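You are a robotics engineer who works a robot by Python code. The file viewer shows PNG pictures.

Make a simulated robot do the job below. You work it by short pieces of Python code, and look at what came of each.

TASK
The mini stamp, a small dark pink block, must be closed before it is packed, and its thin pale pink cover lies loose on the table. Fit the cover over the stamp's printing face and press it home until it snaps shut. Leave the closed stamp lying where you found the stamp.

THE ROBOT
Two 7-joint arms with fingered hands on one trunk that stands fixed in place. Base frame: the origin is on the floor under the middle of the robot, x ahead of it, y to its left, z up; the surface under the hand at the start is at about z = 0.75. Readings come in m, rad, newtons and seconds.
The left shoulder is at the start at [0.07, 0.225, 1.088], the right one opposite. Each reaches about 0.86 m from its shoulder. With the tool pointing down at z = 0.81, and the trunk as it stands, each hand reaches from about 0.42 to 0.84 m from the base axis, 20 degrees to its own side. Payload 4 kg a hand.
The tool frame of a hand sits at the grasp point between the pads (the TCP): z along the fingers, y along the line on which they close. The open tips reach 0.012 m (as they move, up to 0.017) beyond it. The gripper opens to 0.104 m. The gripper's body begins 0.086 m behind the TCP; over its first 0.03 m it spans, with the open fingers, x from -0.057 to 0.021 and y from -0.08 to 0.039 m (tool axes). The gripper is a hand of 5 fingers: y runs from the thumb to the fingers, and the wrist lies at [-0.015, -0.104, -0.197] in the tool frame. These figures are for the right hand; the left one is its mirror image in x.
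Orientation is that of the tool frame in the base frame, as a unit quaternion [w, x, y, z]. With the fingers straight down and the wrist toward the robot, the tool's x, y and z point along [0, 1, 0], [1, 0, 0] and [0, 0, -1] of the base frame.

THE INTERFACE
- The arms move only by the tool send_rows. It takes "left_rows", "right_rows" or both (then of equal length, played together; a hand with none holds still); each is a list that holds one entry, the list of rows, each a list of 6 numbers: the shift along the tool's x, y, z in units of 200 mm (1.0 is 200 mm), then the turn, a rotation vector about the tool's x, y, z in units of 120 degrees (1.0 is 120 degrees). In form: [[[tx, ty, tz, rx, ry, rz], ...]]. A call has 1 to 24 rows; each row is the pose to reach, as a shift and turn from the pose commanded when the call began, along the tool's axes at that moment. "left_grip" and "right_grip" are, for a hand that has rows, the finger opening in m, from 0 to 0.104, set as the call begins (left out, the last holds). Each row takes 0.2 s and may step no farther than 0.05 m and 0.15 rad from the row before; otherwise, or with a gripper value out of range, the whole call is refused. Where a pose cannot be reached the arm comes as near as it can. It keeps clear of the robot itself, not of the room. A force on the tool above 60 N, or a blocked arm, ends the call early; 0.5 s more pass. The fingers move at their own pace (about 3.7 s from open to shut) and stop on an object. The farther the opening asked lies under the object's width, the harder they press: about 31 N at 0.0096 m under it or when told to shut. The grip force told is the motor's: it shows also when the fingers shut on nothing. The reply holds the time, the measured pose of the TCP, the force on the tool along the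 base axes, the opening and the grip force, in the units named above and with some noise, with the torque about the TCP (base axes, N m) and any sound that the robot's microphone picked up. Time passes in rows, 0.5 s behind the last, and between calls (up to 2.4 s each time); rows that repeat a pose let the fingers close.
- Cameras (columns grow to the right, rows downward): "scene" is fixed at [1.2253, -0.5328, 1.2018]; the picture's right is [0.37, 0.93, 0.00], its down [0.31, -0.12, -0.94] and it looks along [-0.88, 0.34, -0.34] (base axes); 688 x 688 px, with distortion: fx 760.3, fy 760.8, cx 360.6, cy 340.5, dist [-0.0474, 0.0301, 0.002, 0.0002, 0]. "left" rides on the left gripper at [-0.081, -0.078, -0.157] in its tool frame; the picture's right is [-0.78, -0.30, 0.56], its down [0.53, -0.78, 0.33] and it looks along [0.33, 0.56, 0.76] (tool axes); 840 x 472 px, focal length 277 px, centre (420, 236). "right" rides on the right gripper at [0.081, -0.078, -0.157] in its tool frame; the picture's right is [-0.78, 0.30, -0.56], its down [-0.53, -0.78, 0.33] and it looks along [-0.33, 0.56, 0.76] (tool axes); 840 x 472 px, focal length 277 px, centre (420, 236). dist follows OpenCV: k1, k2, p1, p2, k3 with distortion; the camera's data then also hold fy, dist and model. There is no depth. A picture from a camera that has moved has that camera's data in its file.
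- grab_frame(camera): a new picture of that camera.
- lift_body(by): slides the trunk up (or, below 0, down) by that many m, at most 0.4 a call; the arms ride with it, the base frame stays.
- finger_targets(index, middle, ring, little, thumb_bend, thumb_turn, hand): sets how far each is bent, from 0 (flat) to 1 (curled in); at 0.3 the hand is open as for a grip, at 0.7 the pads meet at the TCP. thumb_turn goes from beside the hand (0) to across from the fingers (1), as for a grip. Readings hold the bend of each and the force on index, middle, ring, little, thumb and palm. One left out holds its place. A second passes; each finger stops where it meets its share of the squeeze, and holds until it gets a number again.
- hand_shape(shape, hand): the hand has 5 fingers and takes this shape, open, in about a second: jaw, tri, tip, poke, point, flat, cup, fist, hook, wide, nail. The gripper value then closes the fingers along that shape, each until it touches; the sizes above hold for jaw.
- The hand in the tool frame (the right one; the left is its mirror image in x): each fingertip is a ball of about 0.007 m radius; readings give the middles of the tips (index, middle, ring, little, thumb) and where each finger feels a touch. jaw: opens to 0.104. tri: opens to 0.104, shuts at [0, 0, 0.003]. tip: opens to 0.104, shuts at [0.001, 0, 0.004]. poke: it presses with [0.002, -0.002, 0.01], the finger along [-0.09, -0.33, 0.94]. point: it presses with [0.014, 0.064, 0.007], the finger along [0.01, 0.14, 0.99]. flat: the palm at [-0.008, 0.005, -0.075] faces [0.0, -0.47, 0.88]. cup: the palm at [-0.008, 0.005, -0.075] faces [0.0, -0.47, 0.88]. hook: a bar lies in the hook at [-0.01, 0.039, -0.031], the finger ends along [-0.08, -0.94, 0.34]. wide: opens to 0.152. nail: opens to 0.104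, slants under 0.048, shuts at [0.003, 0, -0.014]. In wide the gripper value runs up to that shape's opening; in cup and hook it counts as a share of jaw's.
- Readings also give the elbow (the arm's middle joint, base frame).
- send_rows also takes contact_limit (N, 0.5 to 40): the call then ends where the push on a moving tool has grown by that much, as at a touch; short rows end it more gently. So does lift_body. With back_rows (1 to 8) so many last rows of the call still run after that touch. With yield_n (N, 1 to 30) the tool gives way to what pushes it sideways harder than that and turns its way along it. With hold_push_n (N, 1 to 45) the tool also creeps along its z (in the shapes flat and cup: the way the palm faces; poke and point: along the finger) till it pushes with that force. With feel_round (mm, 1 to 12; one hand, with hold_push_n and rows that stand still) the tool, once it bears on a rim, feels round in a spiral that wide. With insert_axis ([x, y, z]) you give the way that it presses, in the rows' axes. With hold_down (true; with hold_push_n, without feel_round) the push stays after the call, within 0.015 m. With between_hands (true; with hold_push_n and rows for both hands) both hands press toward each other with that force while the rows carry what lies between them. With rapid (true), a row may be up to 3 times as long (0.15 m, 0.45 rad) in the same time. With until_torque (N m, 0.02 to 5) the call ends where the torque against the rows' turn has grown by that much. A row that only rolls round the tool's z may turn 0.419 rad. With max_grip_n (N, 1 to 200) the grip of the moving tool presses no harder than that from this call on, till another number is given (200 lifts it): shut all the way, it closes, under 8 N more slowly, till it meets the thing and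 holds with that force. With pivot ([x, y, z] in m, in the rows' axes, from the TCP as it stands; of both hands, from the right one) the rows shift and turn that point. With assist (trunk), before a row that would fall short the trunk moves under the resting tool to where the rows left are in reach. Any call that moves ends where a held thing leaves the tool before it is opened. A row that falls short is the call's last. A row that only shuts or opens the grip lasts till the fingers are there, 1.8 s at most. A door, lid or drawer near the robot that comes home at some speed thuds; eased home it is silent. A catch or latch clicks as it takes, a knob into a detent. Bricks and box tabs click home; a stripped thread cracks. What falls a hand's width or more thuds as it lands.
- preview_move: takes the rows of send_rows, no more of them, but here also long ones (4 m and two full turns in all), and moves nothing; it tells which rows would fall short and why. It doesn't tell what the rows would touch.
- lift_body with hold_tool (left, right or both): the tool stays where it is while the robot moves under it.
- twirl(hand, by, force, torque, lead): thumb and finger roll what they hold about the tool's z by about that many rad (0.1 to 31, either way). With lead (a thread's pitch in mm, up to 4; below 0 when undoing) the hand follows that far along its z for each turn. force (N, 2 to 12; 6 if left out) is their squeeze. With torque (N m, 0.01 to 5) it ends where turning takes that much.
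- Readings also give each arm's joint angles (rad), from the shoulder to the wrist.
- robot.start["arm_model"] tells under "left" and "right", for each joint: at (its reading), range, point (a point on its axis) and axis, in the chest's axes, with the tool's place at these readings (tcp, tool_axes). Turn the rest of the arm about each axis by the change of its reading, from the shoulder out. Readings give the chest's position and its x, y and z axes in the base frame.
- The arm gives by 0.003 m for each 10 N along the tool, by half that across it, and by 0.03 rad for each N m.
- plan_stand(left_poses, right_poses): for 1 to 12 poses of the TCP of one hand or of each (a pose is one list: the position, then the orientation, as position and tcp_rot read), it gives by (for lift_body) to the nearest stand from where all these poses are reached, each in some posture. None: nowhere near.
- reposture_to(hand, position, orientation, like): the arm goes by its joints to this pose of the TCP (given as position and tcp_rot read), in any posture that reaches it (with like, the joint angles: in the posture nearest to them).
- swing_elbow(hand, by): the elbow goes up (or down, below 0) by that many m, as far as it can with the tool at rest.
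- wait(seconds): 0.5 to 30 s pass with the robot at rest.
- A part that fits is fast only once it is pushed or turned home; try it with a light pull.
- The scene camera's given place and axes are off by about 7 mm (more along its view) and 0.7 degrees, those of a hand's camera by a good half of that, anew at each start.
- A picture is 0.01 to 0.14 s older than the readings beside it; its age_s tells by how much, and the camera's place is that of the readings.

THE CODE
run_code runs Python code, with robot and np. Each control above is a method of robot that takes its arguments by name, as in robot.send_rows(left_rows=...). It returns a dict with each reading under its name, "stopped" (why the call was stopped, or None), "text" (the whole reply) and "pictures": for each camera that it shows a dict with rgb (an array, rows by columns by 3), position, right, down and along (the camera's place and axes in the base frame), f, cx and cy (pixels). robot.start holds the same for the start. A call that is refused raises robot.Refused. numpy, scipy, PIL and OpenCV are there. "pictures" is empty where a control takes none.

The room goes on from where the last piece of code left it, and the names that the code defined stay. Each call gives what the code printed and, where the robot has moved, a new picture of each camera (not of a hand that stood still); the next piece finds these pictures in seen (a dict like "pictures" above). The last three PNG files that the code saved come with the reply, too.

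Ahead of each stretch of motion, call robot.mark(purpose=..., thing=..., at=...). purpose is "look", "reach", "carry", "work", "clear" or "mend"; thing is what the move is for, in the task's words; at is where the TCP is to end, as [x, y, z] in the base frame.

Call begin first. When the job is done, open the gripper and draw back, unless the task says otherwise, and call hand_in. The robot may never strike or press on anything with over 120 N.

Request:
begin()

```text
The code runs in /workdir/runs/start0.
clock: 0.0
left_position: [0.6101, -0.0118, 1.1084]
left_tcp_rot: [0.0, 0.708, 0.707, 0.0]
left_ft_force: [-0.4, 0.8, 0.3]
left_ft_torque: [-0.01, -0.02, 0.03]
left_gripper_width: 0.1037
left_gripper_force: 0.1
left_shape: jaw
left_bend: [0.3, 0.3, 0.3, 0.3, 0.3, 0.97]
left_finger forces: [0.0, 0.0, 0.0, 0.0, 0.0, 0.0]
left_fingertips: [[-0.006, 0.058, 0.0029], [0.0108, 0.0577, 0.0034], [0.0281, 0.0602, -0.0004], [0.0426, 0.057, -0.0185], [-0.0003, -0.0587, 0.0012]]
left_joint angles: [1.497, -0.077, -0.649, 1.292, 0.475, -2.011, 0.724]
left_elbow: [0.3943, 0.1848, 1.08]
right_position: [0.3797, -0.5077, 0.9908]
right_tcp_rot: [0.001, 0.707, 0.708, 0.0]
right_ft_force: [-0.5, 0.4, -0.8]
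right_ft_torque: [0.02, -0.03, -0.01]
right_gripper_width: 0.1036
right_gripper_force: 0.1
right_shape: jaw
right_bend: [0.3, 0.3, 0.3, 0.3, 0.3, 0.97]
right_finger forces: [0.0, 0.0, 0.1, 0.1, 0.0, 0.0]
right_fingertips: [[0.0057, 0.0591, 0.0029], [-0.0111, 0.059, 0.0037], [-0.0278, 0.0589, 0.0004], [-0.0427, 0.0568, -0.0196], [-0.0006, -0.0579, 0.0022]]
right_joint angles: [0.188, 2.56, -0.771, 2.018, -0.117, 0.405, 2.321]
right_elbow: [0.034, -0.4176, 1.3554]
trunk travel left (down, up): [-0.583, 0.357]
chest position: [-0.0003, 0.0002, 1.0887]
chest axes: [[1.0, 0.0002, -0.0002], [-0.0002, 1.0, 0.0002], [0.0002, -0.0002, 1.0]]
at 0 s; pictures: scene, right, left
```

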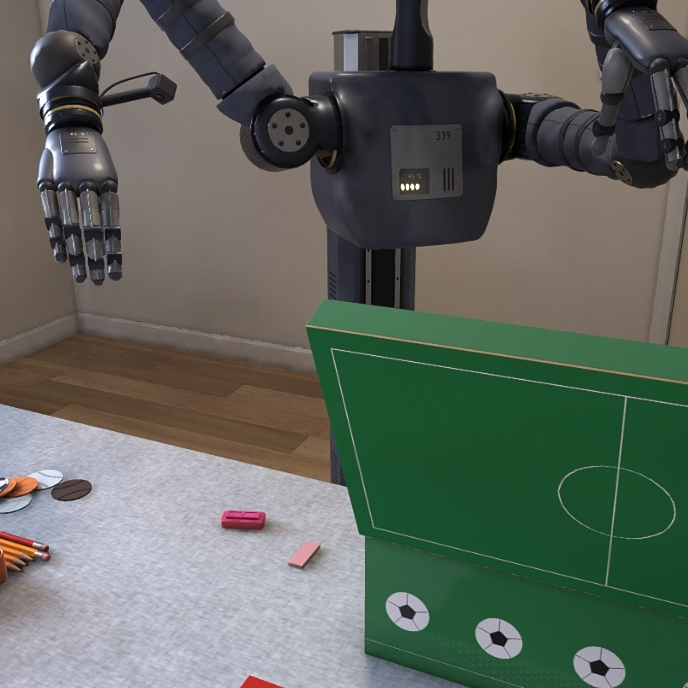

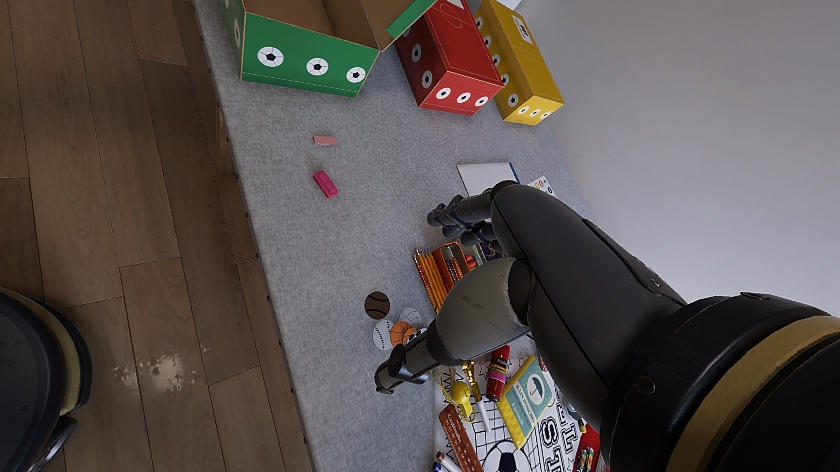

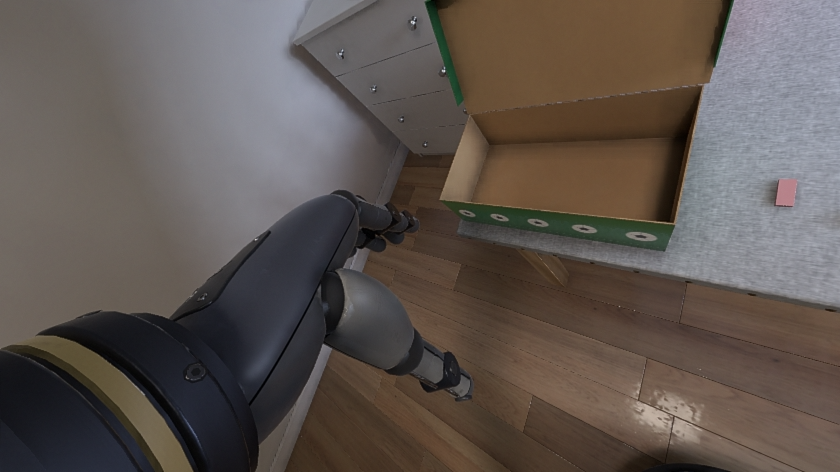

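```python
from PIL import Image
import cv2
S=robot.start
print(S.keys())
P=S['pictures']
for k,p in P.items():
    print(k,{a:b for a,b in p.items() if a!='rgb'})
def crop(p,x0,y0,x1,y1,s,name):
    im=Image.fromarray(p['rgb'][y0:y1,x0:x1].astype(np.uint8)).resize(((x1-x0)*s,(y1-y0)*s),Image.BICUBIC); im.save(name)
crop(P['scene'],210,490,340,590,8,'a.png')
crop(P['right'],295,120,365,210,10,'b.png')
crop(P['left'],750,160,820,230,10,'c.png')
print(S['arm_model'])
```

```text
dict_keys(['stopped', 'text', 'clock', 'left_position', 'left_tcp_rot', 'left_ft_force', 'left_ft_torque', 'left_gripper_width', 'left_gripper_force', 'left_shape', 'left_bend', 'left_finger forces', 'left_fingertips', 'left_joint angles', 'left_elbow', 'right_position', 'right_tcp_rot', 'right_ft_force', 'right_ft_torque', 'right_gripper_width', 'right_gripper_force', 'right_shape', 'right_bend', 'right_finger forces', 'right_fingertips', 'right_joint angles', 'right_elbow', 'trunk travel left (down, up)', 'chest position', 'chest axes', 'pictures', 'arm_model'])
scene {'position': array([ 1.2253, -0.5328,  1.2018]), 'right': array([0.3658, 0.9307, 0.    ]), 'down': array([ 0.3137, -0.1233, -0.9415]), 'along': array([-0.8762,  0.3444, -0.337 ]), 'f': 760.3, 'cx': 360.6, 'cy': 340.5, 'fy': 760.8, 'dist': array([-0.0474,  0.0301,  0.002 ,  0.0002,  0.    ]), 'model': 'radial', 'age_s': 0.039}
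right {'position': array([ 0.3011, -0.4257,  1.1502]), 'right': array([ 0.2955, -0.7765,  0.5564]), 'down': array([-0.7767, -0.5345, -0.3333]), 'along': array([ 0.5563, -0.3337, -0.7611]), 'f': 276.6, 'cx': 420.0, 'cy': 236.0, 'age_s': 0.039}
left {'position': array([ 0.5336, -0.0935,  1.2661]), 'right': array([-0.2955, -0.7765, -0.5565]), 'down': array([-0.7776,  0.5339, -0.3321]), 'along': array([ 0.555 ,  0.3345, -0.7616]), 'f': 276.6, 'cx': 420.0, 'cy': 236.0, 'age_s': 0.048}
{'left': {'at': [1.49802, -0.07679, -0.64839, 1.29119, 0.47525, -2.0101, 0.72466], 'range': [[-1.15192, 2.96706], [-0.40143, 2.56563], [-2.56563, 2.56563], [0.03491, 2.51327], [-2.86234, 2.86234], [-2.00713, 2.00713], [-3.00197, 3.00197]], 'point': [[0.0698, 0.1552, 0.0], [0.0698, 0.2252, 0.0], [0.1683, 0.2176, -0.0071], [0.3982, 0.1878, -0.0079], [0.4456, 0.1302, 0.0605], [0.5058, 0.0038, 0.218], [0.5389, 0.0038, 0.1741]], 'axis': [[0.0, -1.0, 0.0002], [0.0726, 0.0002, 0.9974], [-0.9944, 0.0767, 0.0724], [-0.1048, -0.7948, -0.5978], [-0.2857, 0.5998, -0.7474], [-0.5291, -0.749, -0.3988], [-0.6017, -0.0003, 0.7987]], 'slides': [False, False, False, False, False, False, False], 'tcp': [0.6102, -0.0112, 0.0208], 'tool_axes': [[-0.0005, 1.0, 0.0], [1.0, 0.0005, -0.0002], [-0.0002, 0.0, -1.0]]}, 'right': {'at': [0.18832, 2.55987, -0.77074, 2.01743, -0.11624, 0.40509, 2.32042], 'range': [[-1.15192, 2.96706], [-0.40143, 2.56563], [-2.56563, 2.56563], [0.03491, 2.51327], [-2.86234, 2.86234], [-2.00713, 2.00713], [-3.00197, 3.00197]], 'point': [[0.0698, -0.1548, 0.0001], [0.0698, -0.2248, 0.0001], [0.0543, -0.2792, 0.0814], [0.0337, -0.4177, 0.2662], [0.1138, -0.4612, 0.2221], [0.2756, -0.5219, 0.1014], [0.3087, -0.5218, 0.0575]], 'axis': [[0.0, -1.0, 0.0002], [-0.9823, 0.0, -0.1874], [-0.1565, -0.5493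, 0.8208], [0.6105, 0.5995, 0.5176], [0.7678, -0.2877, -0.5724], [0.5839, 0.682, 0.4403], [0.6017, 0.0006, -0.7987]], 'slides': [False, False, False, False, False, False, False], 'tcp': [0.38, -0.5068, -0.0958], 'tool_axes': [[-0.001, 1.0, -0.0001], [1.0, 0.001, -0.0001], [-0.0001, -0.0001, -1.0]]}}
at 0 s; pictures: a.png, b.png, c.png
```

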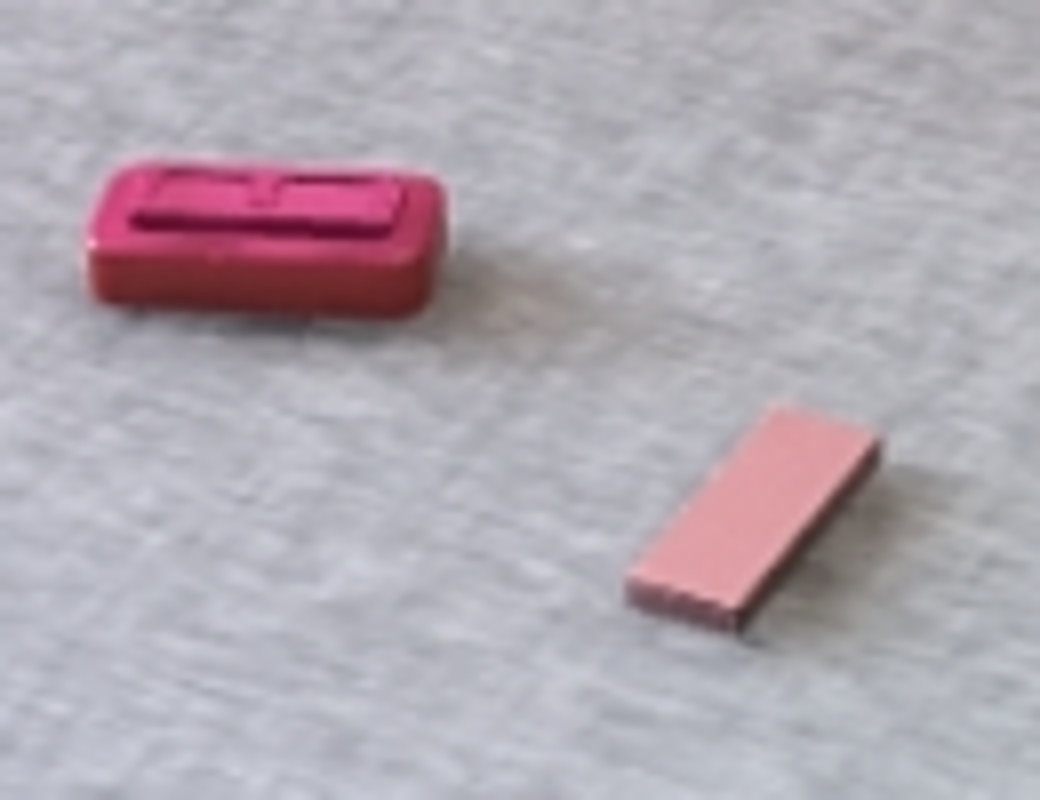

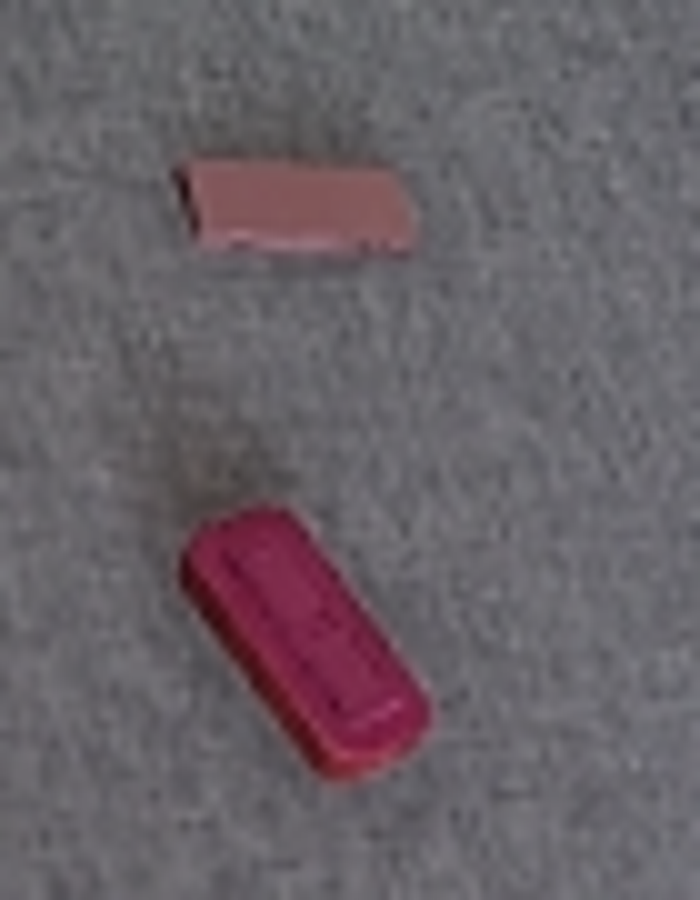

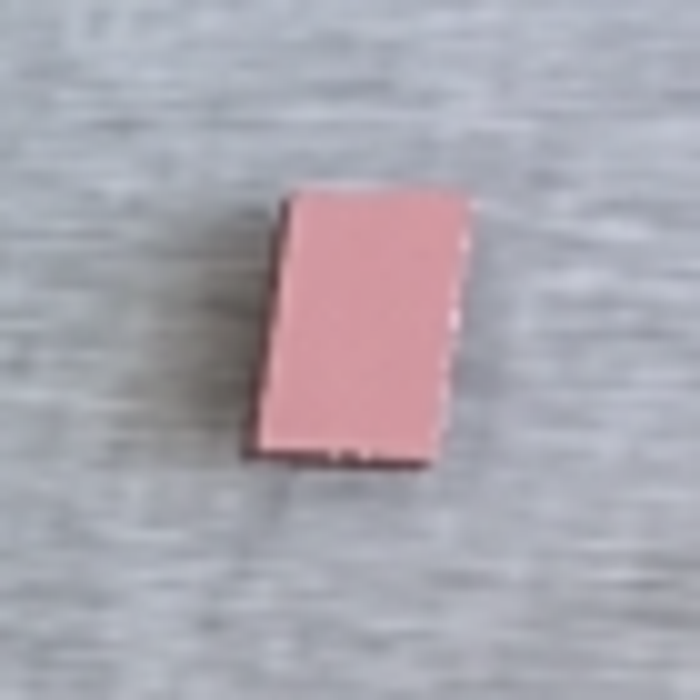

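```python
def ray(p,u,v):
    fx=p['f']; fy=p.get('fy',fx)
    if p.get('dist') is not None:
        K=np.array([[fx,0,p['cx']],[0,fy,p['cy']],[0,0,1]])
        x,y=cv2.undistortPoints(np.array([[[u,v]]],float),K,np.array(p['dist']))[0,0]
    else: x,y=(u-p['cx'])/fx,(v-p['cy'])/fy
    d=x*np.array(p['right'])+y*np.array(p['down'])+np.array(p['along'])
    return np.array(p['position']),d/np.linalg.norm(d)
def onz(p,u,v,z):
    o,d=ray(p,u,v); return o+d*(z-o[2])/d[2]
def proj(p,X):
    X=np.atleast_2d(X)-p['position']; z=X@p['along']; x=X@p['right']/z; y=X@p['down']/z
    if p.get('dist') is not None:
        k1,k2,p1,p2,k3=p['dist']; r2=x*x+y*y; f=1+k1*r2+k2*r2**2+k3*r2**3
        x,y=x*f+2*p1*x*y+p2*(r2+2*x*x), y*f+p1*(r2+2*y*y)+2*p2*x*y
    return np.stack([x*p['f']+p['cx'],y*p.get('fy',p['f'])+p['cy']],1)
def tri(rs):
    A=np.zeros((3,3));b=np.zeros(3)
    for o,d in rs:
        M=np.eye(3)-np.outer(d,d);A+=M;b+=M@o
    X=np.linalg.solve(A,b)
    return X,[np.linalg.norm(np.cross(X-o,d)) for o,d in rs]
np.set_printoptions(precision=4,suppress=True)
sc=lambda x,y:(210+x/8-.5,490+y/8-.5)
rc=lambda x,y:(295+x/10-.5,120+y/10-.5)
lc=lambda x,y:(750+x/10-.5,160+y/10-.5)
print('cover',tri([ray(P['scene'],*sc(755,505)),ray(P['right'],*rc(303,200)),ray(P['left'],*lc(365,322))]))
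print('cover RL',tri([ray(P['right'],*rc(303,200)),ray(P['left'],*lc(365,322))]))
print('stamp',tri([ray(P['scene'],*sc(268,208)),ray(P['right'],*rc(310,630))]))
for z in (0.755,):
    print('scene cover'); C=[onz(P['scene'],*sc(*q),z) for q in [(775,402),(885,432),(738,610),(625,582)]];print(np.array(C),[np.linalg.norm(C[i]-C[i-1]) for i in range(4)])
    print('left cover'); C=[onz(P['left'],*lc(*q),z) for q in [(292,192),(473,192),(438,460),(257,450)]];print(np.array(C),[np.linalg.norm(C[i]-C[i-1]) for i in range(4)])
    print('right cover'); C=[onz(P['right'],*rc(*q),z) for q in [(186,157),(400,168),(420,238),(203,233)]];print(np.array(C),[np.linalg.norm(C[i]-C[i-1]) for i in range(4)])
def avg(cam,n=8):
    fr=[robot.grab_frame(camera=cam) for _ in range(n)]
    ps=[f['pictures'][cam] if 'pictures' in f else f for f in fr]
    p=dict(ps[-1]); p['rgb']=np.mean([q['rgb'].astype(float) for q in ps],0)
    for k in ('position','right','down','along'): p[k]=np.mean([q[k] for q in ps],0)
    return p
A0={c:avg(c,10) for c in ('scene','right','left')}
crop(A0['scene'],215,500,275,540,16,'a.png')
crop(A0['scene'],280,535,330,575,16,'b.png')
crop(A0['right'],295,120,365,210,10,'c.png')
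```

```text
cover (array([ 0.6344, -0.3642,  0.7663]), [np.float64(0.005479778838860002), np.float64(0.006336859010248052), np.float64(0.0015137068990925017)])
cover RL (array([ 0.6365, -0.3683,  0.7604]), [np.float64(0.0026570985758028634), np.float64(0.0026570985758028773)])
stamp (array([ 0.5597, -0.4055,  0.7731]), [np.float64(0.005383955492302485), np.float64(0.00538395549230253)])
scene cover
[[ 0.5979 -0.345   0.755 ]
 [ 0.6091 -0.3341  0.755 ]
 [ 0.6371 -0.3621  0.755 ]
 [ 0.6269 -0.3731  0.755 ]] [np.float64(0.04040799769412182), np.float64(0.015573904335144492), np.float64(0.039591658695667706), np.float64(0.015027142261253682)]
left cover
[[ 0.6539 -0.3765  0.755 ]
 [ 0.644  -0.3873  0.755 ]
 [ 0.6174 -0.3609  0.755 ]
 [ 0.6274 -0.3506  0.755 ]] [np.float64(0.03701136215776298), np.float64(0.014602248727165408), np.float64(0.03747151017875921), np.float64(0.014451793066964126)]
right cover
[[ 0.6364 -0.3512  0.755 ]
 [ 0.6632 -0.3776  0.755 ]
 [ 0.6528 -0.3871  0.755 ]
 [ 0.6252 -0.3606  0.755 ]] [np.float64(0.014647491144104683), np.float64(0.03764323294193778), np.float64(0.014114467113705908), np.float64(0.03825743577994949)]
at 0 s; pictures: a.png, b.png, c.png
```

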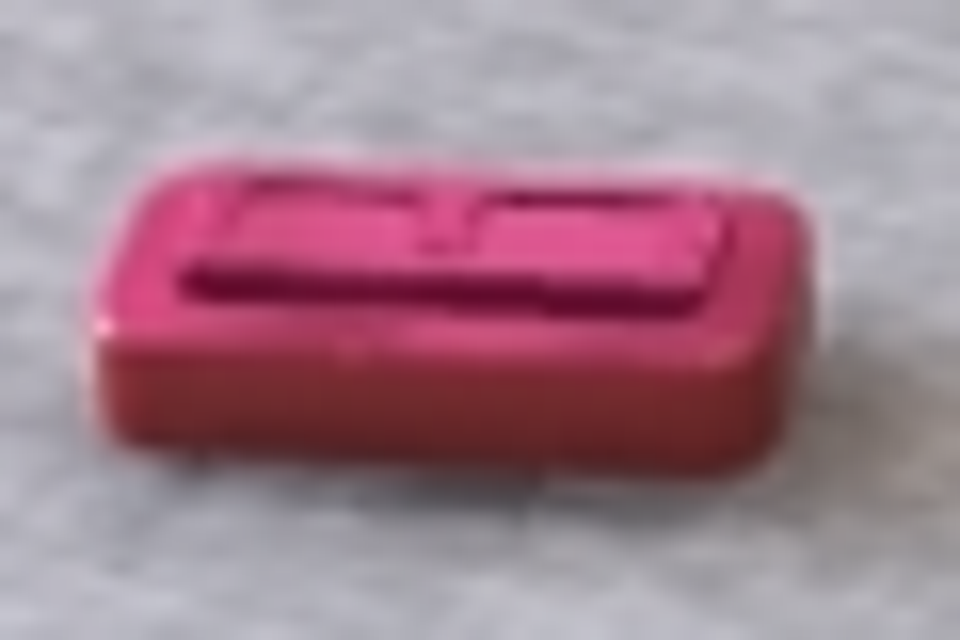

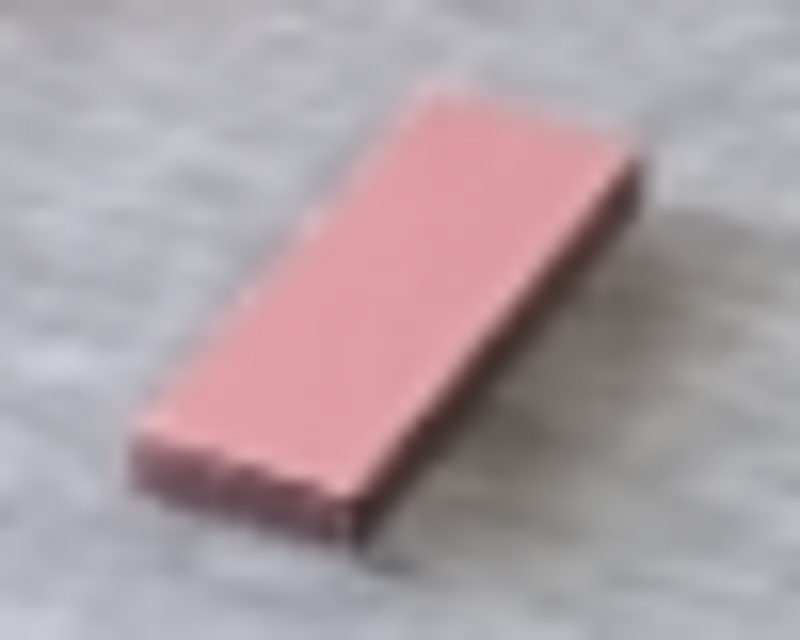

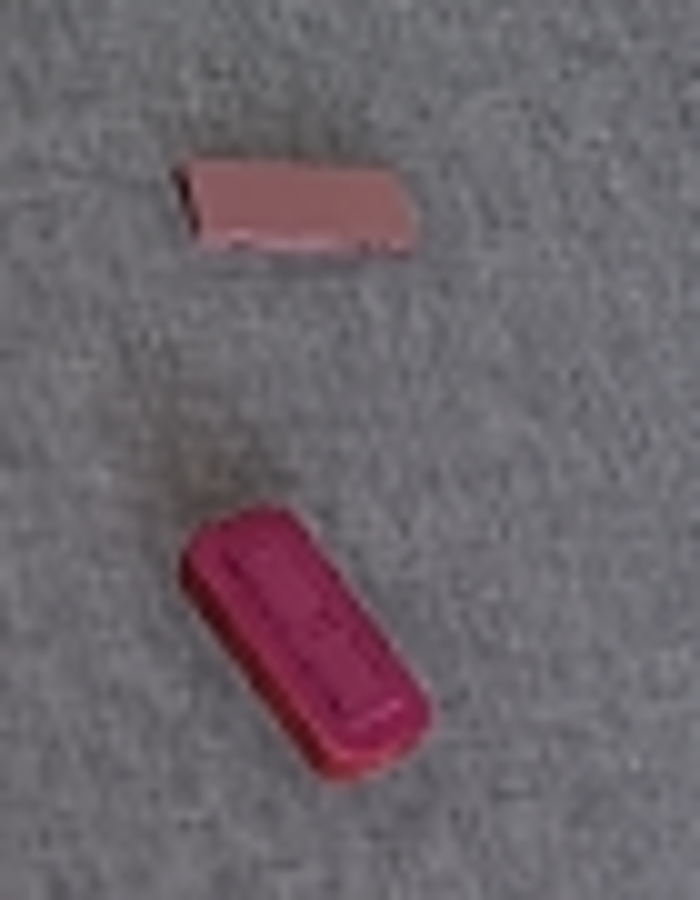

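```python
s16=lambda x,y:(215+x/16-.5,500+y/16-.5)
for z in (0.765,0.772):
    C=np.array([onz(P['scene'],*s16(*q),z) for q in [(185,262),(705,285),(730,200),(235,180)]]);print(C,[np.linalg.norm(C[i]-C[i-1]) for i in range(4)], np.degrees(np.arctan2(*(C[1]-C[0])[[1,0]])))
    C=np.array([onz(P['right'],*rc(*q),z) for q in [(228,555),(345,728),(400,698),(282,530)]]);print(C,[np.linalg.norm(C[i]-C[i-1]) for i in range(4)], np.degrees(np.arctan2(*(C[1]-C[0])[[1,0]])))
print('box base', onz(P['right'],240,80,.75),onz(P['right'],355,97,.75),onz(P['left'],665,251,.75))
print('box top', tri([ray(P['right'],245,12),ray(P['left'],674,223)]), tri([ray(P['right'],381,51),ray(P['left'],704,85),ray(P['scene'],364,536)]))
print('box base scene',onz(P['scene'],364,653,.75), tri([ray(P['right'],355,97),ray(P['scene'],364,653)]))
print('pencils',onz(P['right'],415,250,.755),onz(P['right'],457,165,.755),onz(P['right'],470,197,.755))
crop(P['right'],200,0,600,300,3,'a.png')
crop(P['left'],560,0,840,300,3,'b.png')
```

```text
[[ 0.541  -0.4141  0.765 ]
 [ 0.5559 -0.3832  0.765 ]
 [ 0.5467 -0.3792  0.765 ]
 [ 0.5326 -0.4089  0.765 ]] [np.float64(0.009893952769664972), np.float64(0.03424850186128557), np.float64(0.010042063091015836), np.float64(0.0329329498101959)] 64.30005745359968
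[[ 0.5673 -0.3945  0.765 ]
 [ 0.5525 -0.423   0.765 ]
 [ 0.563  -0.4272  0.765 ]
 [ 0.5771 -0.3985  0.765 ]] [np.float64(0.010587254074044528), np.float64(0.03214519203297693), np.float64(0.011296862743452048), np.float64(0.0319768819252387)] -117.38642339451722
[[ 0.552  -0.416   0.772 ]
 [ 0.5666 -0.3856  0.772 ]
 [ 0.5576 -0.3817  0.772 ]
 [ 0.5437 -0.4109  0.772 ]] [np.float64(0.009735395834253677), np.float64(0.033699647664790666), np.float64(0.009881132592762444), np.float64(0.032405178178622276)] 64.30005745359973
[[ 0.5624 -0.395   0.772 ]
 [ 0.5479 -0.4231  0.772 ]
 [ 0.5582 -0.4272  0.772 ]
 [ 0.572  -0.399   0.772 ]] [np.float64(0.010394858491182915), np.float64(0.0315610374529385), np.float64(0.011091571883628132), np.float64(0.031395785940096795)] -117.38642339451718
box base [ 0.6443 -0.2233  0.75  ] [ 0.7857 -0.3609  0.75  ] [ 0.6354 -0.225   0.75  ]
box top (array([ 0.6378, -0.2243,  0.8637]), [np.float64(0.0021824893744315653), np.float64(0.0021824893744314127)]) (array([ 0.7706, -0.3574,  0.8687]), [np.float64(0.007783529913598856), np.float64(0.003941449214023988), np.float64(0.0060671578365234435)])
box base scene [ 0.7613 -0.3474  0.75  ] (array([ 0.7741, -0.3576,  0.7615]), [np.float64(0.005100462008709214), np.float64(0.0051004620087093)])
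pencils [ 0.5577 -0.5996  0.755 ] [ 0.8239 -0.6232  0.755 ] [ 0.7644 -0.6825  0.755 ]
at 0 s; pictures: a.png, b.png
```

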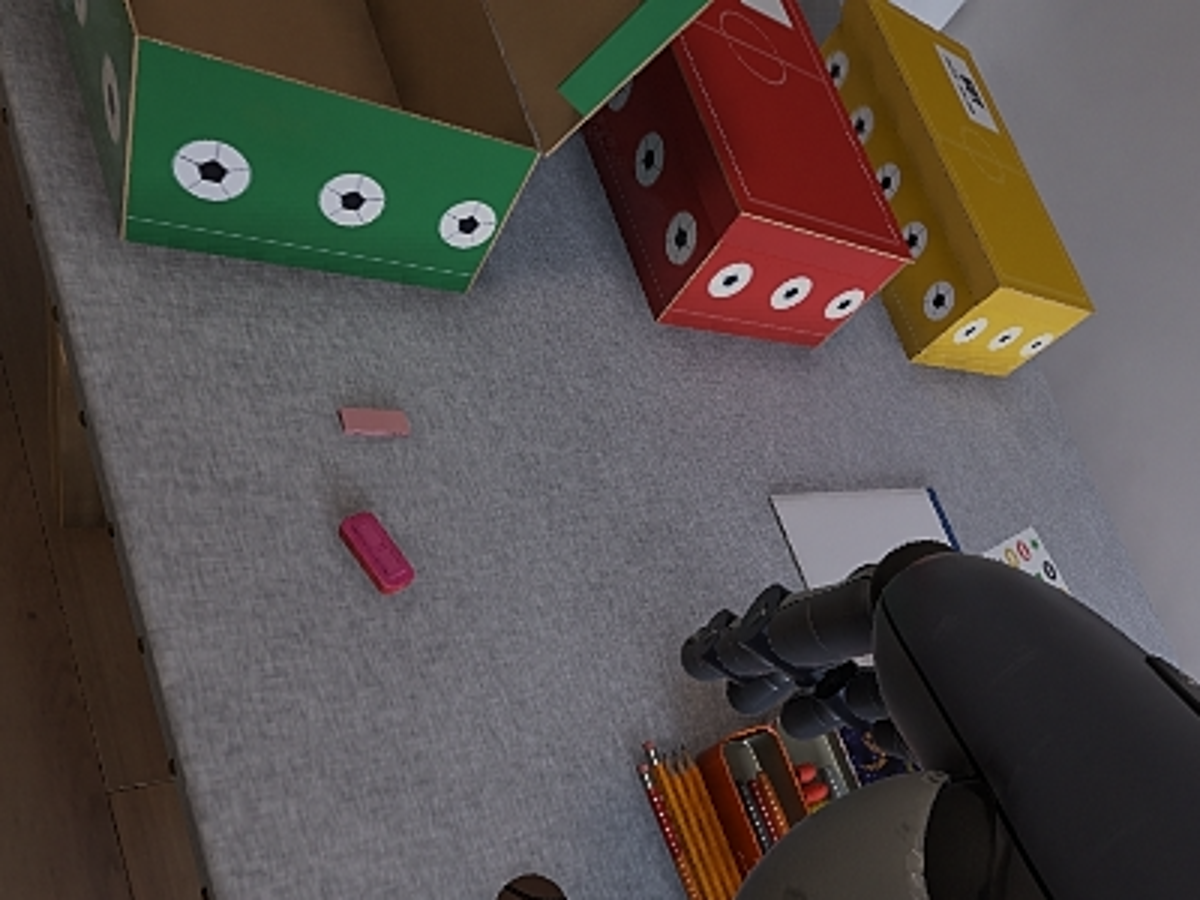

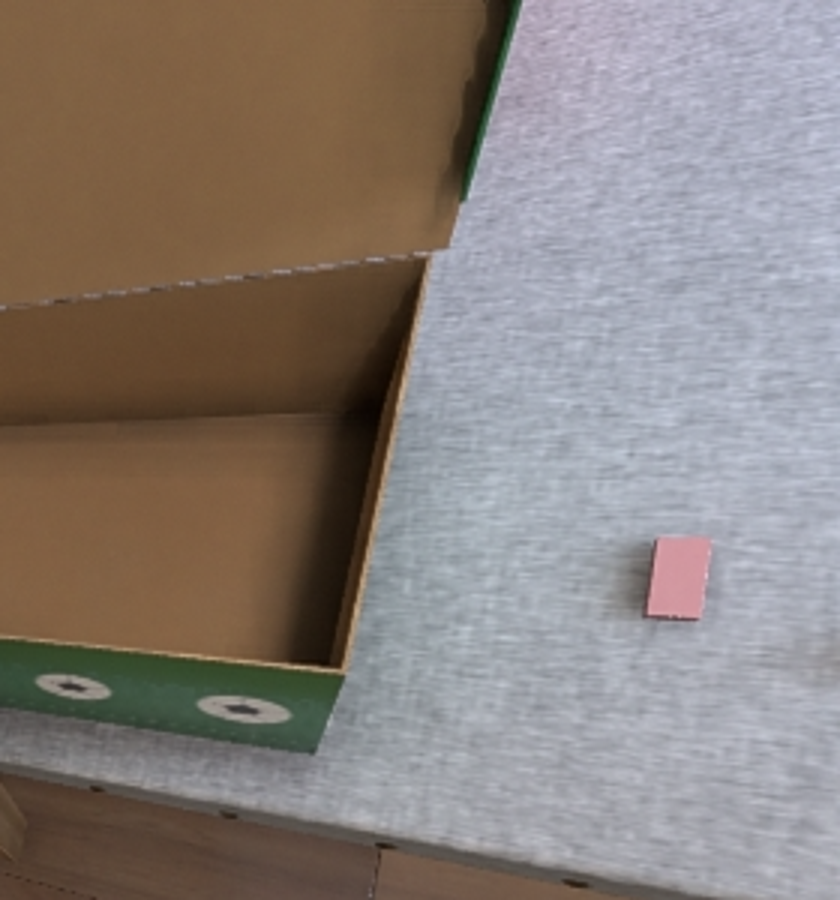

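```python
from scipy.spatial.transform import Rotation as Ro, Slerp
def q2R(q): return Ro.from_quat([q[1],q[2],q[3],q[0]]).as_matrix()
def R2q(R):
    q=Ro.from_matrix(R).as_quat(); return [q[3],q[0],q[1],q[2]]
R0=np.array([[0,1,0],[1,0,0],[0,0,-1.]])
def Ryaw(d): return Ro.from_euler('z',d,degrees=True).as_matrix()@R0
def row(p0,Ra,p,R):
    return list(Ra.T@(np.array(p)-p0)/0.2)+list(Ro.from_matrix(Ra.T@R).as_rotvec()/np.radians(120))
def path(p0,Ra,p1,Rb,n,ease=True):
    rv=Ro.from_matrix(Ra.T@Rb).as_rotvec(); out=[]
    for i in range(1,n+1):
        t=i/n; s=(0.5-0.5*np.cos(np.pi*t)) if ease else t
        out.append((p0+(np.array(p1)-p0)*s, Ra@Ro.from_rotvec(rv*s).as_matrix()))
    return out
def rows_of(p0,Ra,poses): return [[[float(x) for x in row(p0,Ra,p,R)] for p,R in poses]]
cp=np.array(S['right_position']); cR=q2R(S['right_tcp_rot'])
poses=path(cp,cR,[0.638,-0.369,0.81],Ryaw(45.5),12)+[(np.array([0.638,-0.369,0.75]),Ryaw(45.5)),(np.array([0.638,-0.369,0.79]),Ryaw(45.5)),(np.array([0.56,-0.41,0.79]),Ryaw(-27)),(np.array([0.56,-0.41,0.76]),Ryaw(-27))]
r=robot.preview_move(right_rows=rows_of(cp,cR,poses)); print(r['text'])
print(robot.plan_stand(right_poses=[list(map(float,p))+list(map(float,R2q(R))) for p,R in poses[-5:]])['text'])
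```

```text
right hand would fall short: row 13 (row 13: joint 1, 2 at its end (1 is at the shoulder); short by 0.044 m and 0.0 rad; another posture of the arm reaches the last pose; with assist the robot looks for a place from which the rows are in reach)
right fingertips at the last pose, as now bent (base frame): [[0.614, -0.43, 0.758], [0.608, -0.446, 0.757], [0.6, -0.461, 0.761], [0.591, -0.473, 0.78], [0.508, -0.382, 0.759]]
by: -0.1
at 0 s; pictures: scene
```

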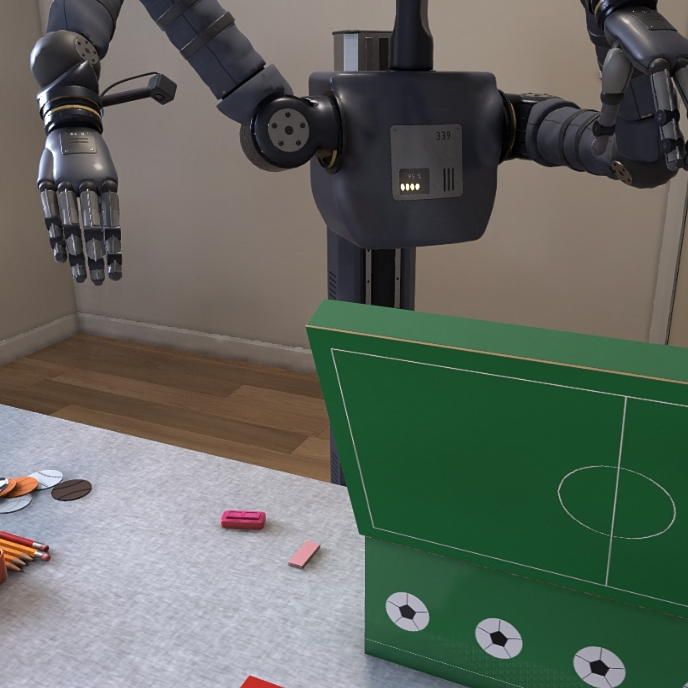

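```python
from scipy.optimize import least_squares
AM=S['arm_model']['right']
def fk(q,chest=np.array([0,0,1.0887])):
    R=np.eye(3);t=np.zeros(3);el=None
    for i in range(7):
        a=np.array(AM['axis'][i]);a=a/np.linalg.norm(a);p=np.array(AM['point'][i])
        if i==3: el=R@p+t+chest
        Ri=Ro.from_rotvec(a*(q[i]-AM['at'][i])).as_matrix()
        t=R@(p-Ri@p)+t;R=R@Ri
    return R@np.array(AM['tcp'])+t+chest,R@np.array(AM['tool_axes']).T,el
lo,hi=np.array(AM['range']).T
def ik(p,R,q0,dz=0,w=1e-3):
    def f(q):
        a,B,_=fk(q,np.array([0,0,1.0887+dz]))
        return np.r_[a-p,0.3*Ro.from_matrix(B@R.T).as_rotvec(),w*(q-q0)]
    s=least_squares(f,np.clip(q0,lo+1e-4,hi-1e-4),bounds=(lo,hi)); return s.x,np.linalg.norm(s.fun[:6])
for dz in (0,-0.1,-0.15):
    print('dz',dz)
    q=np.array(S['right_joint angles'])
    ps=path(cp+[0,0,dz],cR,[0.638,-0.369,0.81],Ryaw(45.5),12)+[(np.array([0.638,-0.369,0.74]),Ryaw(45.5))]+path(np.array([0.638,-0.369,0.79]),Ryaw(45.5),[0.56,-0.41,0.79],Ryaw(-27),6)+[(np.array([0.56,-0.41,0.75]),Ryaw(-27))]
    for i,(p,R) in enumerate(ps):
        q,e=ik(p,R,q,dz)
        if i in (3,6,9,11,12,15,19): print(i,q,round(e,4),fk(q,np.array([0,0,1.0887+dz]))[2])
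rng=np.random.default_rng(0)
for k in range(12):
    q,e=ik(np.array([0.638,-0.369,0.74]),Ryaw(45.5),rng.uniform(lo,hi),0,1e-4)
    if e<1e-3: print(q,fk(q)[2])
```

```text
dz 0
3 [-0.0411  2.3923 -0.5397  1.9268 -0.1655  0.3533  2.2606] 0.0 [ 0.0966 -0.457   1.3226]
6 [-0.5898  2.2628 -0.0255  1.6382 -0.1938  0.4168  2.1004] 0.0 [ 0.2033 -0.4792  1.2525]
9 [-1.0898  2.3543  0.3836  1.2507 -0.107   0.5975  1.8678] 0.0 [ 0.2896 -0.4533  1.1827]
11 [-1.1519  2.4759  0.2929  1.1361  0.1616  0.6615  1.6722] 0.0 [ 0.318  -0.424   1.1784]
12 [-1.1519  2.5656  0.0821  1.2771  0.6471  0.5323  1.2746] 0.0361 [ 0.3316 -0.4031  1.1836]
15 [-0.9591  2.4953  0.0589  1.5655  0.7022  0.0546  1.6636] 0.0 [ 0.2975 -0.4225  1.2243]
19 [-1.0277  2.4129  0.1866  1.747   0.7512 -0.5354  2.0666] 0.0 [ 0.2929 -0.4417  1.2006]
dz -0.1
3 [-0.0085  2.4356 -0.5364  1.9102 -0.1475  0.4147  2.2754] 0.0 [ 0.0891 -0.4466  1.2332]
6 [-0.4452  2.3428 -0.0897  1.6278 -0.1537  0.5332  2.1416] 0.0 [ 0.1863 -0.4625  1.1869]
9 [-0.8525  2.4121  0.2539  1.2736 -0.0824  0.7257  1.9545] 0.0 [ 0.2703 -0.4409  1.1385]
11 [-0.9408  2.4462  0.3165  1.172  -0.0622  0.7842  1.9107] 0.0 [ 0.289  -0.4314  1.1252]
12 [-1.1006  2.4221  0.378   1.1588 -0.0386  0.6882  1.8223] 0.0 [ 0.3038 -0.4367  1.087 ]
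15 [-0.695   2.5656 -0.048   1.616   0.0039  0.2057  2.4379] 0.0 [ 0.262  -0.4053  1.1883]
19 [-0.7175  2.391   0.1332  1.8367  1.127  -0.5733  1.6836] 0.0 [ 0.2446 -0.4479  1.1591]
dz -0.15
3 [ 0.006   2.4563 -0.5336  1.8996 -0.1387  0.4461  2.2828] 0.0 [ 0.0855 -0.4415  1.1881]
6 [-0.3894  2.383  -0.1085  1.6082 -0.1318  0.5984  2.1594] 0.0 [ 0.1785 -0.4533  1.1516]
9 [-0.763   2.4512  0.21    1.25   -0.0608  0.8083  1.9894] 0.0 [ 0.2616 -0.4317  1.1112]
11 [-0.8467  2.4831  0.2689  1.1474 -0.0413  0.87    1.9496] 0.0 [ 0.2805 -0.4225  1.0995]
12 [-0.9781  2.4481  0.311   1.1738 -0.0279  0.7532  1.8699] 0.0 [ 0.2942 -0.431   1.0671]
15 [-0.5863  2.5656 -0.041   1.6046 -0.2066  0.3149  2.6538] 0.0 [ 0.2393 -0.4052  1.158 ]
19 [-0.5717  2.5656 -0.0246  1.845   1.3869 -0.4358  1.5652] 0.0 [ 0.2362 -0.4049  1.1606]
[ 1.7317  0.7448 -2.5552  1.0393 -0.0835  0.6124  1.7345] [ 0.3194 -0.4403  1.1126]
[ 1.7353  0.1594  2.5656  1.0398 -1.6295 -1.0388 -2.0483] [ 0.3923 -0.2879  1.1254]
[ 1.65    0.0571  2.3324  1.0398 -1.3958 -1.1796 -2.0391] [ 0.3985 -0.2581  1.1011]
[ 0.8326  0.1458  0.6043  1.0394 -2.8601  1.6631  1.8443] [ 0.3212 -0.2841  0.8824]
[ 0.7563  0.633  -0.315   1.0397  1.181  -1.3092 -0.9082] [ 0.2688 -0.4151  0.9058]
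[ 0.8273  0.746  -0.5894  1.0397  1.3931 -1.1811 -0.8688] [ 0.2651 -0.4407  0.932 ]
at 0 s; pictures: none, as the robot has not moved
```

```python
def show(r,keys=('clock','stopped','right_position','right_tcp_rot','right_ft_force','right_ft_torque','right_gripper_width','right_gripper_force','right_bend','right_finger forces','right_fingertips','right_joint angles','chest position')):
    print('\n'.join(l for l in r['text'].split('\n') if not l.startswith('left_')))
robot.mark(purpose='reach',thing='pale pink cover',at=[0.638,-0.369,0.81])
r=robot.lift_body(by=-0.15); show(r)
r=robot.hand_shape(shape='nail',hand='right'); show(r)
cp=np.array(r['right_position']); cR=q2R(r['right_tcp_rot'])
V=[('start',P['right'],S)]
f=robot.grab_frame(camera='right'); print(f.keys())
V.append(('low',f['pictures']['right'],r))
poses=path(cp,cR,[0.638,-0.369,0.80],Ryaw(45.5),12)+[(np.array([0.638,-0.369,0.74]),Ryaw(45.5)),(np.array([0.638,-0.369,0.79]),Ryaw(45.5)),(np.array([0.56,-0.41,0.79]),Ryaw(-27)),(np.array([0.56,-0.41,0.75]),Ryaw(-27))]
print(robot.preview_move(right_rows=rows_of(cp,cR,poses))['text'])
```

```text
clock: 2.4
right_position: [0.379, -0.5084, 0.8449]
right_tcp_rot: [0.001, 0.707, 0.708, 0.0]
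right_ft_force: [0.0, 0.0, -0.5]
right_ft_torque: [0.0, -0.02, 0.01]
right_gripper_width: 0.1036
right_gripper_force: 0.0
right_shape: jaw
right_bend: [0.3, 0.3, 0.3, 0.3, 0.3, 0.97]
right_finger forces: [0.1, 0.0, 0.0, 0.0, 0.0, 0.0]
right_fingertips: [[0.0057, 0.0591, 0.0029], [-0.0111, 0.059, 0.0037], [-0.0278, 0.0589, 0.0004], [-0.0427, 0.0568, -0.0196], [-0.0006, -0.0579, 0.0022]]
right_joint angles: [0.19, 2.56, -0.771, 2.018, -0.113, 0.407, 2.318]
right_elbow: [0.0296, -0.418, 1.2053]
trunk travel left (down, up): [-0.433, 0.507]
chest position: [-0.0005, -0.0007, 0.9377]
chest axes: [[1.0, 0.0, 0.0001], [0.0, 1.0, 0.0002], [-0.0001, -0.0002, 1.0]]
clock: 3.3
right_position: [0.38, -0.5074, 0.8421]
right_tcp_rot: [0.001, 0.707, 0.708, 0.0]
right_ft_force: [-1.1, 0.6, -0.1]
right_ft_torque: [0.02, 0.02, 0.0]
right_gripper_width: 0.0977
right_gripper_force: 0.0
right_shape: nail
right_bend: [0.31, 0.92, 0.92, 0.92, 0.3, 0.97]
right_finger forces: [0.0, 0.1, 0.1, 0.0, 0.0, 0.0]
right_fingertips: [[0.0, 0.0584, 0.0018], [-0.0097, -0.0028, -0.0462], [-0.0247, -0.0064, -0.0498], [-0.0371, -0.0086, -0.0564], [-0.0006, -0.0579, 0.0022]]
right_joint angles: [0.19, 2.56, -0.773, 2.019, -0.113, 0.405, 2.318]
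right_elbow: [0.0356, -0.4171, 1.2055]
trunk travel left (down, up): [-0.433, 0.507]
chest position: [-0.0004, -0.0007, 0.9377]
chest axes: [[1.0, 0.0, -0.0001], [0.0, 1.0, 0.0002], [0.0001, -0.0002, 1.0]]
dict_keys(['stopped', 'text', 'taken', 'pictures'])
right hand would fall short: row 15, 16 (row 15: joint 2, 7 at its end (1 is at the shoulder); short by 0.035 m and 0.524 rad; another posture of the arm reaches the last pose; with assist the robot looks for a place from which the rows are in reach)
right fingertips at the last pose, as now bent (base frame): [[0.612, -0.436, 0.748], [0.552, -0.416, 0.797], [0.542, -0.428, 0.801], [0.536, -0.439, 0.81], [0.507, -0.382, 0.748]]
at 3 s; pictures: scene, right, left
```

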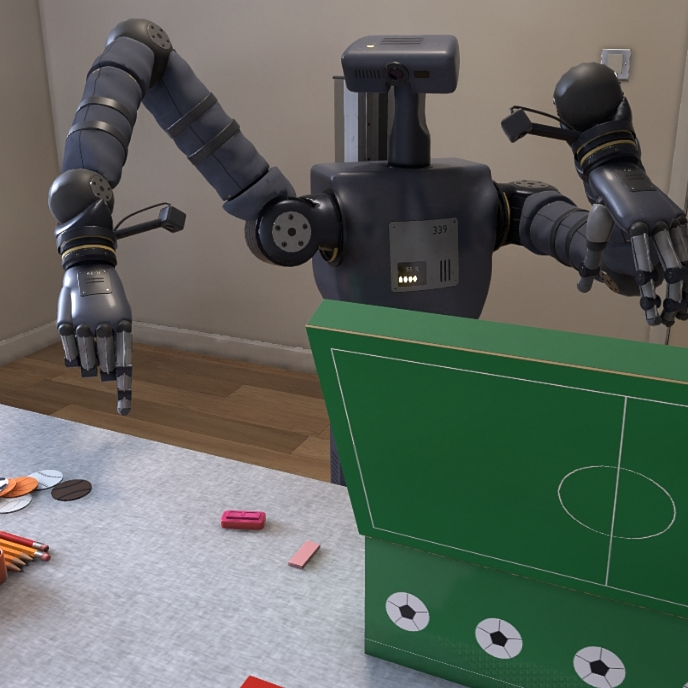

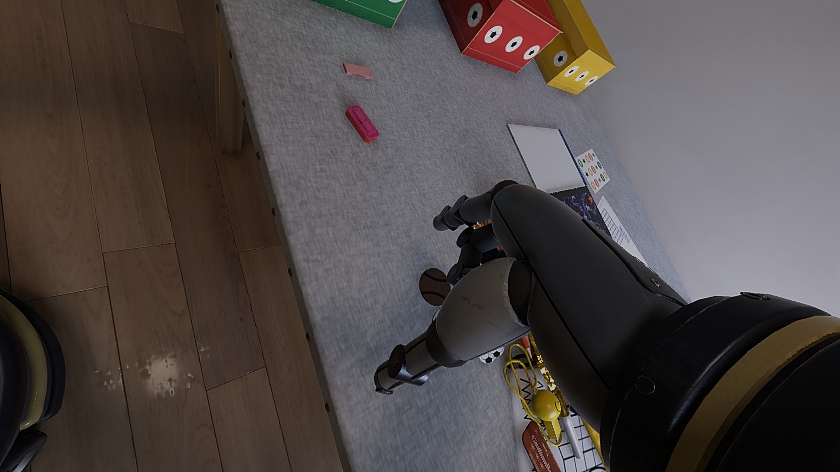

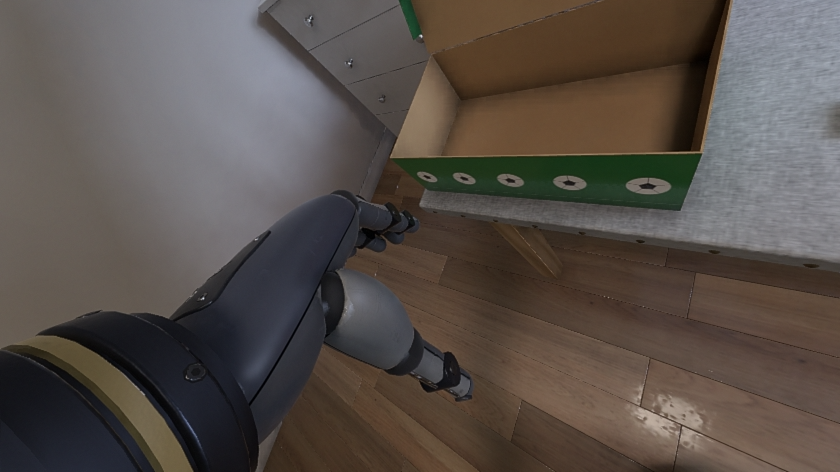

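```python
dz=-0.151; ch=np.array([0,0,1.0887+dz])
def sols(p,R,n=150,dz=dz):
    out=[]
    for k in range(n):
        q,e=ik(p,R,rng.uniform(lo,hi),dz,1e-4)
        if e<1e-3: out.append(q)
    return out
def margin(q): return np.min(np.minimum(q-lo,hi-q))
pc=np.array([0.638,-0.369,0.745]); pst=np.array([0.56,-0.41,0.76])
res=[]
for q in sols(pc,Ryaw(45.5),100):
    q0=q.copy(); m=margin(q); ok=True
    for p,R in path(pc+[0,0,.04],Ryaw(45.5),pst+[0,0,.025],Ryaw(-27),8,False)+[(pst,Ryaw(-27))]:
        q,e=ik(p,R,q,dz); m=min(m,margin(q)); ok&=e<1e-3
    res.append((m,ok,q0,q))
res.sort(key=lambda t:-t[0])
for m,ok,a,b in res[:45]: print(round(m,2),ok,a.round(2),b.round(2),fk(a,ch)[2].round(2))
```

```text
0.67 True [ 1.61  0.99 -1.62  1.17  2.01 -1.05 -0.73] [ 1.79  1.25 -1.78  1.84  1.05 -1.26  1.16] [ 0.27 -0.49  0.94]
0.67 True [ 1.55  0.99 -1.53  1.17  1.95 -1.08 -0.71] [ 1.7   1.25 -1.67  1.84  1.04 -1.29  1.14] [ 0.27 -0.49  0.94]
0.63 True [ 1.46  0.99 -1.37  1.17  1.87 -1.13 -0.69] [ 1.55  1.25 -1.49  1.84  1.01 -1.33  1.12] [ 0.27 -0.49  0.92]
0.55 True [ 1.31  0.96 -1.1   1.17  1.72 -1.22 -0.67] [ 1.3   1.23 -1.19  1.84  0.96 -1.4   1.07] [ 0.27 -0.48  0.89]
0.49 True [ 1.74  0.98 -1.84  1.17  2.14 -0.98 -0.77] [ 2.03  1.22 -2.08  1.84  1.1  -1.18  1.2 ] [ 0.27 -0.49  0.97]
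0.46 True [ 1.75  0.98 -1.86  1.17  2.16 -0.97 -0.77] [ 2.05  1.21 -2.1   1.84  1.11 -1.17  1.21] [ 0.27 -0.49  0.97]
0.43 True [ 1.13  0.87 -0.73  1.17  1.5  -1.37 -0.66] [ 0.97  1.15 -0.76  1.84  0.86 -1.52  0.97] [ 0.28 -0.47  0.86]
0.28 True [ 1.02  0.77 -0.46  1.17  1.31 -1.5  -0.68] [ 0.75  0.98 -0.39  1.84  0.7  -1.67  0.82] [ 0.29 -0.45  0.83]
0.23 True [ 1.    0.73 -0.39  1.17  1.26 -1.54 -0.69] [ 0.7   0.91 -0.29  1.84  0.64 -1.73  0.75] [ 0.29 -0.44  0.82]
0.11 True [ 0.96  0.63 -0.2   1.17  1.1  -1.64 -0.74] [ 0.65  0.7  -0.08  1.84  0.44 -1.84  0.56] [ 0.3  -0.42  0.8 ]
0.11 True [2.05 0.09 2.46 1.17 1.35 1.18 1.26] [ 2.23 -0.28  2.33  1.84  1.75  0.57  1.92] [ 0.37 -0.27  1.08]
0.1 True [ 0.96  0.62 -0.18  1.17  1.08 -1.65 -0.74] [ 0.65  0.68 -0.06  1.84  0.42 -1.85  0.54] [ 0.3  -0.41  0.8 ]
0.08 True [ 0.95  0.59 -0.13  1.17  1.03 -1.68 -0.76] [ 0.64  0.62 -0.01  1.84  0.36 -1.87  0.48] [ 0.31 -0.41  0.79]
0.06 True [ 0.95  0.56 -0.07  1.17  0.97 -1.71 -0.78] [ 0.64  0.56  0.04  1.84  0.3  -1.89  0.42] [ 0.31 -0.4   0.79]
0.05 True [2.08 0.12 2.51 1.17 1.29 1.14 1.27] [ 2.26 -0.25  2.38  1.84  1.73  0.52  1.91] [ 0.36 -0.28  1.08]
0.05 True [ 0.95  0.54 -0.04  1.17  0.94 -1.73 -0.79] [ 0.65  0.53  0.06  1.84  0.26 -1.9   0.38] [ 0.31 -0.39  0.79]
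0.04 True [ 2.    0.03  2.34  1.17 -1.66 -1.26 -1.9 ] [ 2.15 -0.35  2.22  1.84 -1.35 -0.67 -1.18] [ 0.38 -0.25  1.06]
0.04 True [ 0.95  0.5   0.01  1.17  0.89 -1.76 -0.81] [ 0.65  0.47  0.11  1.84  0.2  -1.92  0.32] [ 0.32 -0.38  0.79]
0.04 True [ 0.95  0.5   0.01  1.17  0.88 -1.76 -0.81] [ 0.65  0.47  0.11  1.84  0.2  -1.92  0.32] [ 0.32 -0.38  0.79]
0.02 True [ 0.97  0.34  0.26  1.17  0.6  -1.88 -0.94] [ 0.7   0.22  0.3   1.84 -0.09 -1.93  0.03] [ 0.34 -0.34  0.78]
0.01 True [1.97 0.   2.27 1.17 1.54 1.3  1.24] [ 2.1  -0.38  2.16  1.84  1.81  0.72  1.98] [ 0.38 -0.24  1.05]
0.0 True [ 1.96 -0.01  2.25  1.17  1.56  1.32  1.24] [ 2.09 -0.39  2.14  1.84  1.82  0.74  1.98] [ 0.38 -0.24  1.05]
0.0 True [ 1.38 -0.11  1.23  1.17  2.54  1.88  1.52] [ 1.18 -0.4   1.03  1.84  2.3   1.54  2.43] [ 0.4  -0.21  0.88]
0.0 True [2.1  0.15 2.57 1.17 1.23 1.1  1.28] [ 2.29 -0.22  2.42  1.84  1.7   0.47  1.89] [ 0.36 -0.28  1.09]
0.0 True [ 1.89 -0.05  2.12  1.17  1.69  1.41  1.24] [ 2.08 -0.39  2.14  1.84  1.83  0.75  1.99] [ 0.39 -0.22  1.03]
0.0 True [2.1  0.15 2.57 1.17 1.23 1.1  1.28] [ 2.29 -0.22  2.42  1.84  1.7   0.47  1.89] [ 0.36 -0.28  1.09]
0.0 True [ 1.95 -0.01  2.23  1.17  1.59  1.34  1.24] [ 2.08 -0.39  2.14  1.84  1.83  0.75  1.99] [ 0.38 -0.24  1.05]
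0.0 True [ 1.13  0.06  0.75  1.17 -0.03 -1.98 -1.3 ] [ 0.99 -0.26  0.78  1.84 -0.67 -1.71 -0.53] [ 0.37 -0.26  0.81]
0.0 True [-1.14  2.25  0.8   1.17  2.52 -0.84 -0.94] [-0.54  2.56 -0.02  1.84  1.44 -0.45  1.5 ] [ 0.27 -0.47  1.02]
0.0 True [2.1  0.15 2.57 1.17 1.23 1.1  1.28] [ 2.29 -0.22  2.42  1.84  1.7   0.47  1.89] [ 0.36 -0.28  1.09]
0.0 True [ 1.65 -0.14  1.69  1.17  2.08  1.66  1.33] [ 2.08 -0.39  2.14  1.84  1.83  0.75  1.99] [ 0.4  -0.2   0.96]
0.0 True [ 1.65 -0.14  1.7   1.17  2.08  1.66  1.33] [ 2.08 -0.39  2.14  1.84  1.83  0.75  1.99] [ 0.4  -0.2   0.96]
0.0 True [ 1.23 -0.03  0.95  1.17  2.86  1.95  1.7 ] [ 1.07 -0.33  0.89  1.84  2.39  1.63  2.52] [ 0.38 -0.23  0.84]
0.0 True [ 1.54 -0.14  1.51  1.17  2.25  1.76  1.39] [ 1.18 -0.4   1.03  1.84  2.3   1.54  2.43] [ 0.4  -0.2   0.93]
0.0 True [ 1.6  -0.14  1.6   1.17  2.17  1.71  1.36] [ 2.08 -0.39  2.14  1.84  1.83  0.75  1.99] [ 0.4  -0.2   0.95]
0.0 True [ 1.56 -0.14  1.53  1.17  2.23  1.75  1.38] [ 1.18 -0.4   1.03  1.84  2.3   1.54  2.43] [ 0.4  -0.2   0.93]
0.0 True [ 1.86 -0.07  2.06  1.17 -1.39 -1.45 -1.89] [ 2.08 -0.39  2.14  1.84 -1.32 -0.75 -1.15] [ 0.39 -0.22  1.02]
0.0 False [ 0.95  0.57 -0.09  1.17 -2.15  1.71  2.37] [ 0.63  0.35  0.46  1.83 -2.86  1.88  3.  ] [ 0.31 -0.4   0.79]
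0.0 False [ 2.1   0.81 -2.57  1.17 -0.38  0.79  2.08] [ 2.13  1.02 -2.57  1.14 -0.74  0.7   3.  ] [ 0.28 -0.46  1.04]
0.0 True [-1.15  2.25  0.82  1.17  2.5  -0.85 -0.93] [-0.54  2.56 -0.02  1.84  1.44 -0.45  1.5 ] [ 0.27 -0.47  1.01]
0.0 False [-1.04  2.34  0.55  1.17 -0.35  0.79  2.06] [-0.54  2.57 -0.02  1.84  1.45 -0.45  1.5 ] [ 0.28 -0.46  1.04]
0.0 False [ 1.04  0.18  0.51  1.17 -2.86  1.95  2.02] [ 0.63  0.35  0.46  1.83 -2.86  1.88  3.  ] [ 0.36 -0.29  0.79]
0.0 False [-0.94  2.57  0.1   1.17 -2.86 -0.78 -1.44] [-0.55  2.46  0.06  1.84 -1.74  0.56 -1.67] [ 0.31 -0.4   1.09]
0.0 False [ 0.95  0.58 -0.11  1.17 -2.13  1.69  2.38] [ 0.63  0.35  0.46  1.83 -2.86  1.88  3.  ] [ 0.31 -0.4   0.79]
0.0 False [ 1.38  0.97 -1.22  1.17 -1.35  1.18  2.46] [ 2.13  1.02 -2.57  1.14 -0.74  0.7   3.  ] [ 0.27 -0.49  0.91]
at 3 s; pictures: none, as the robot has not moved
```

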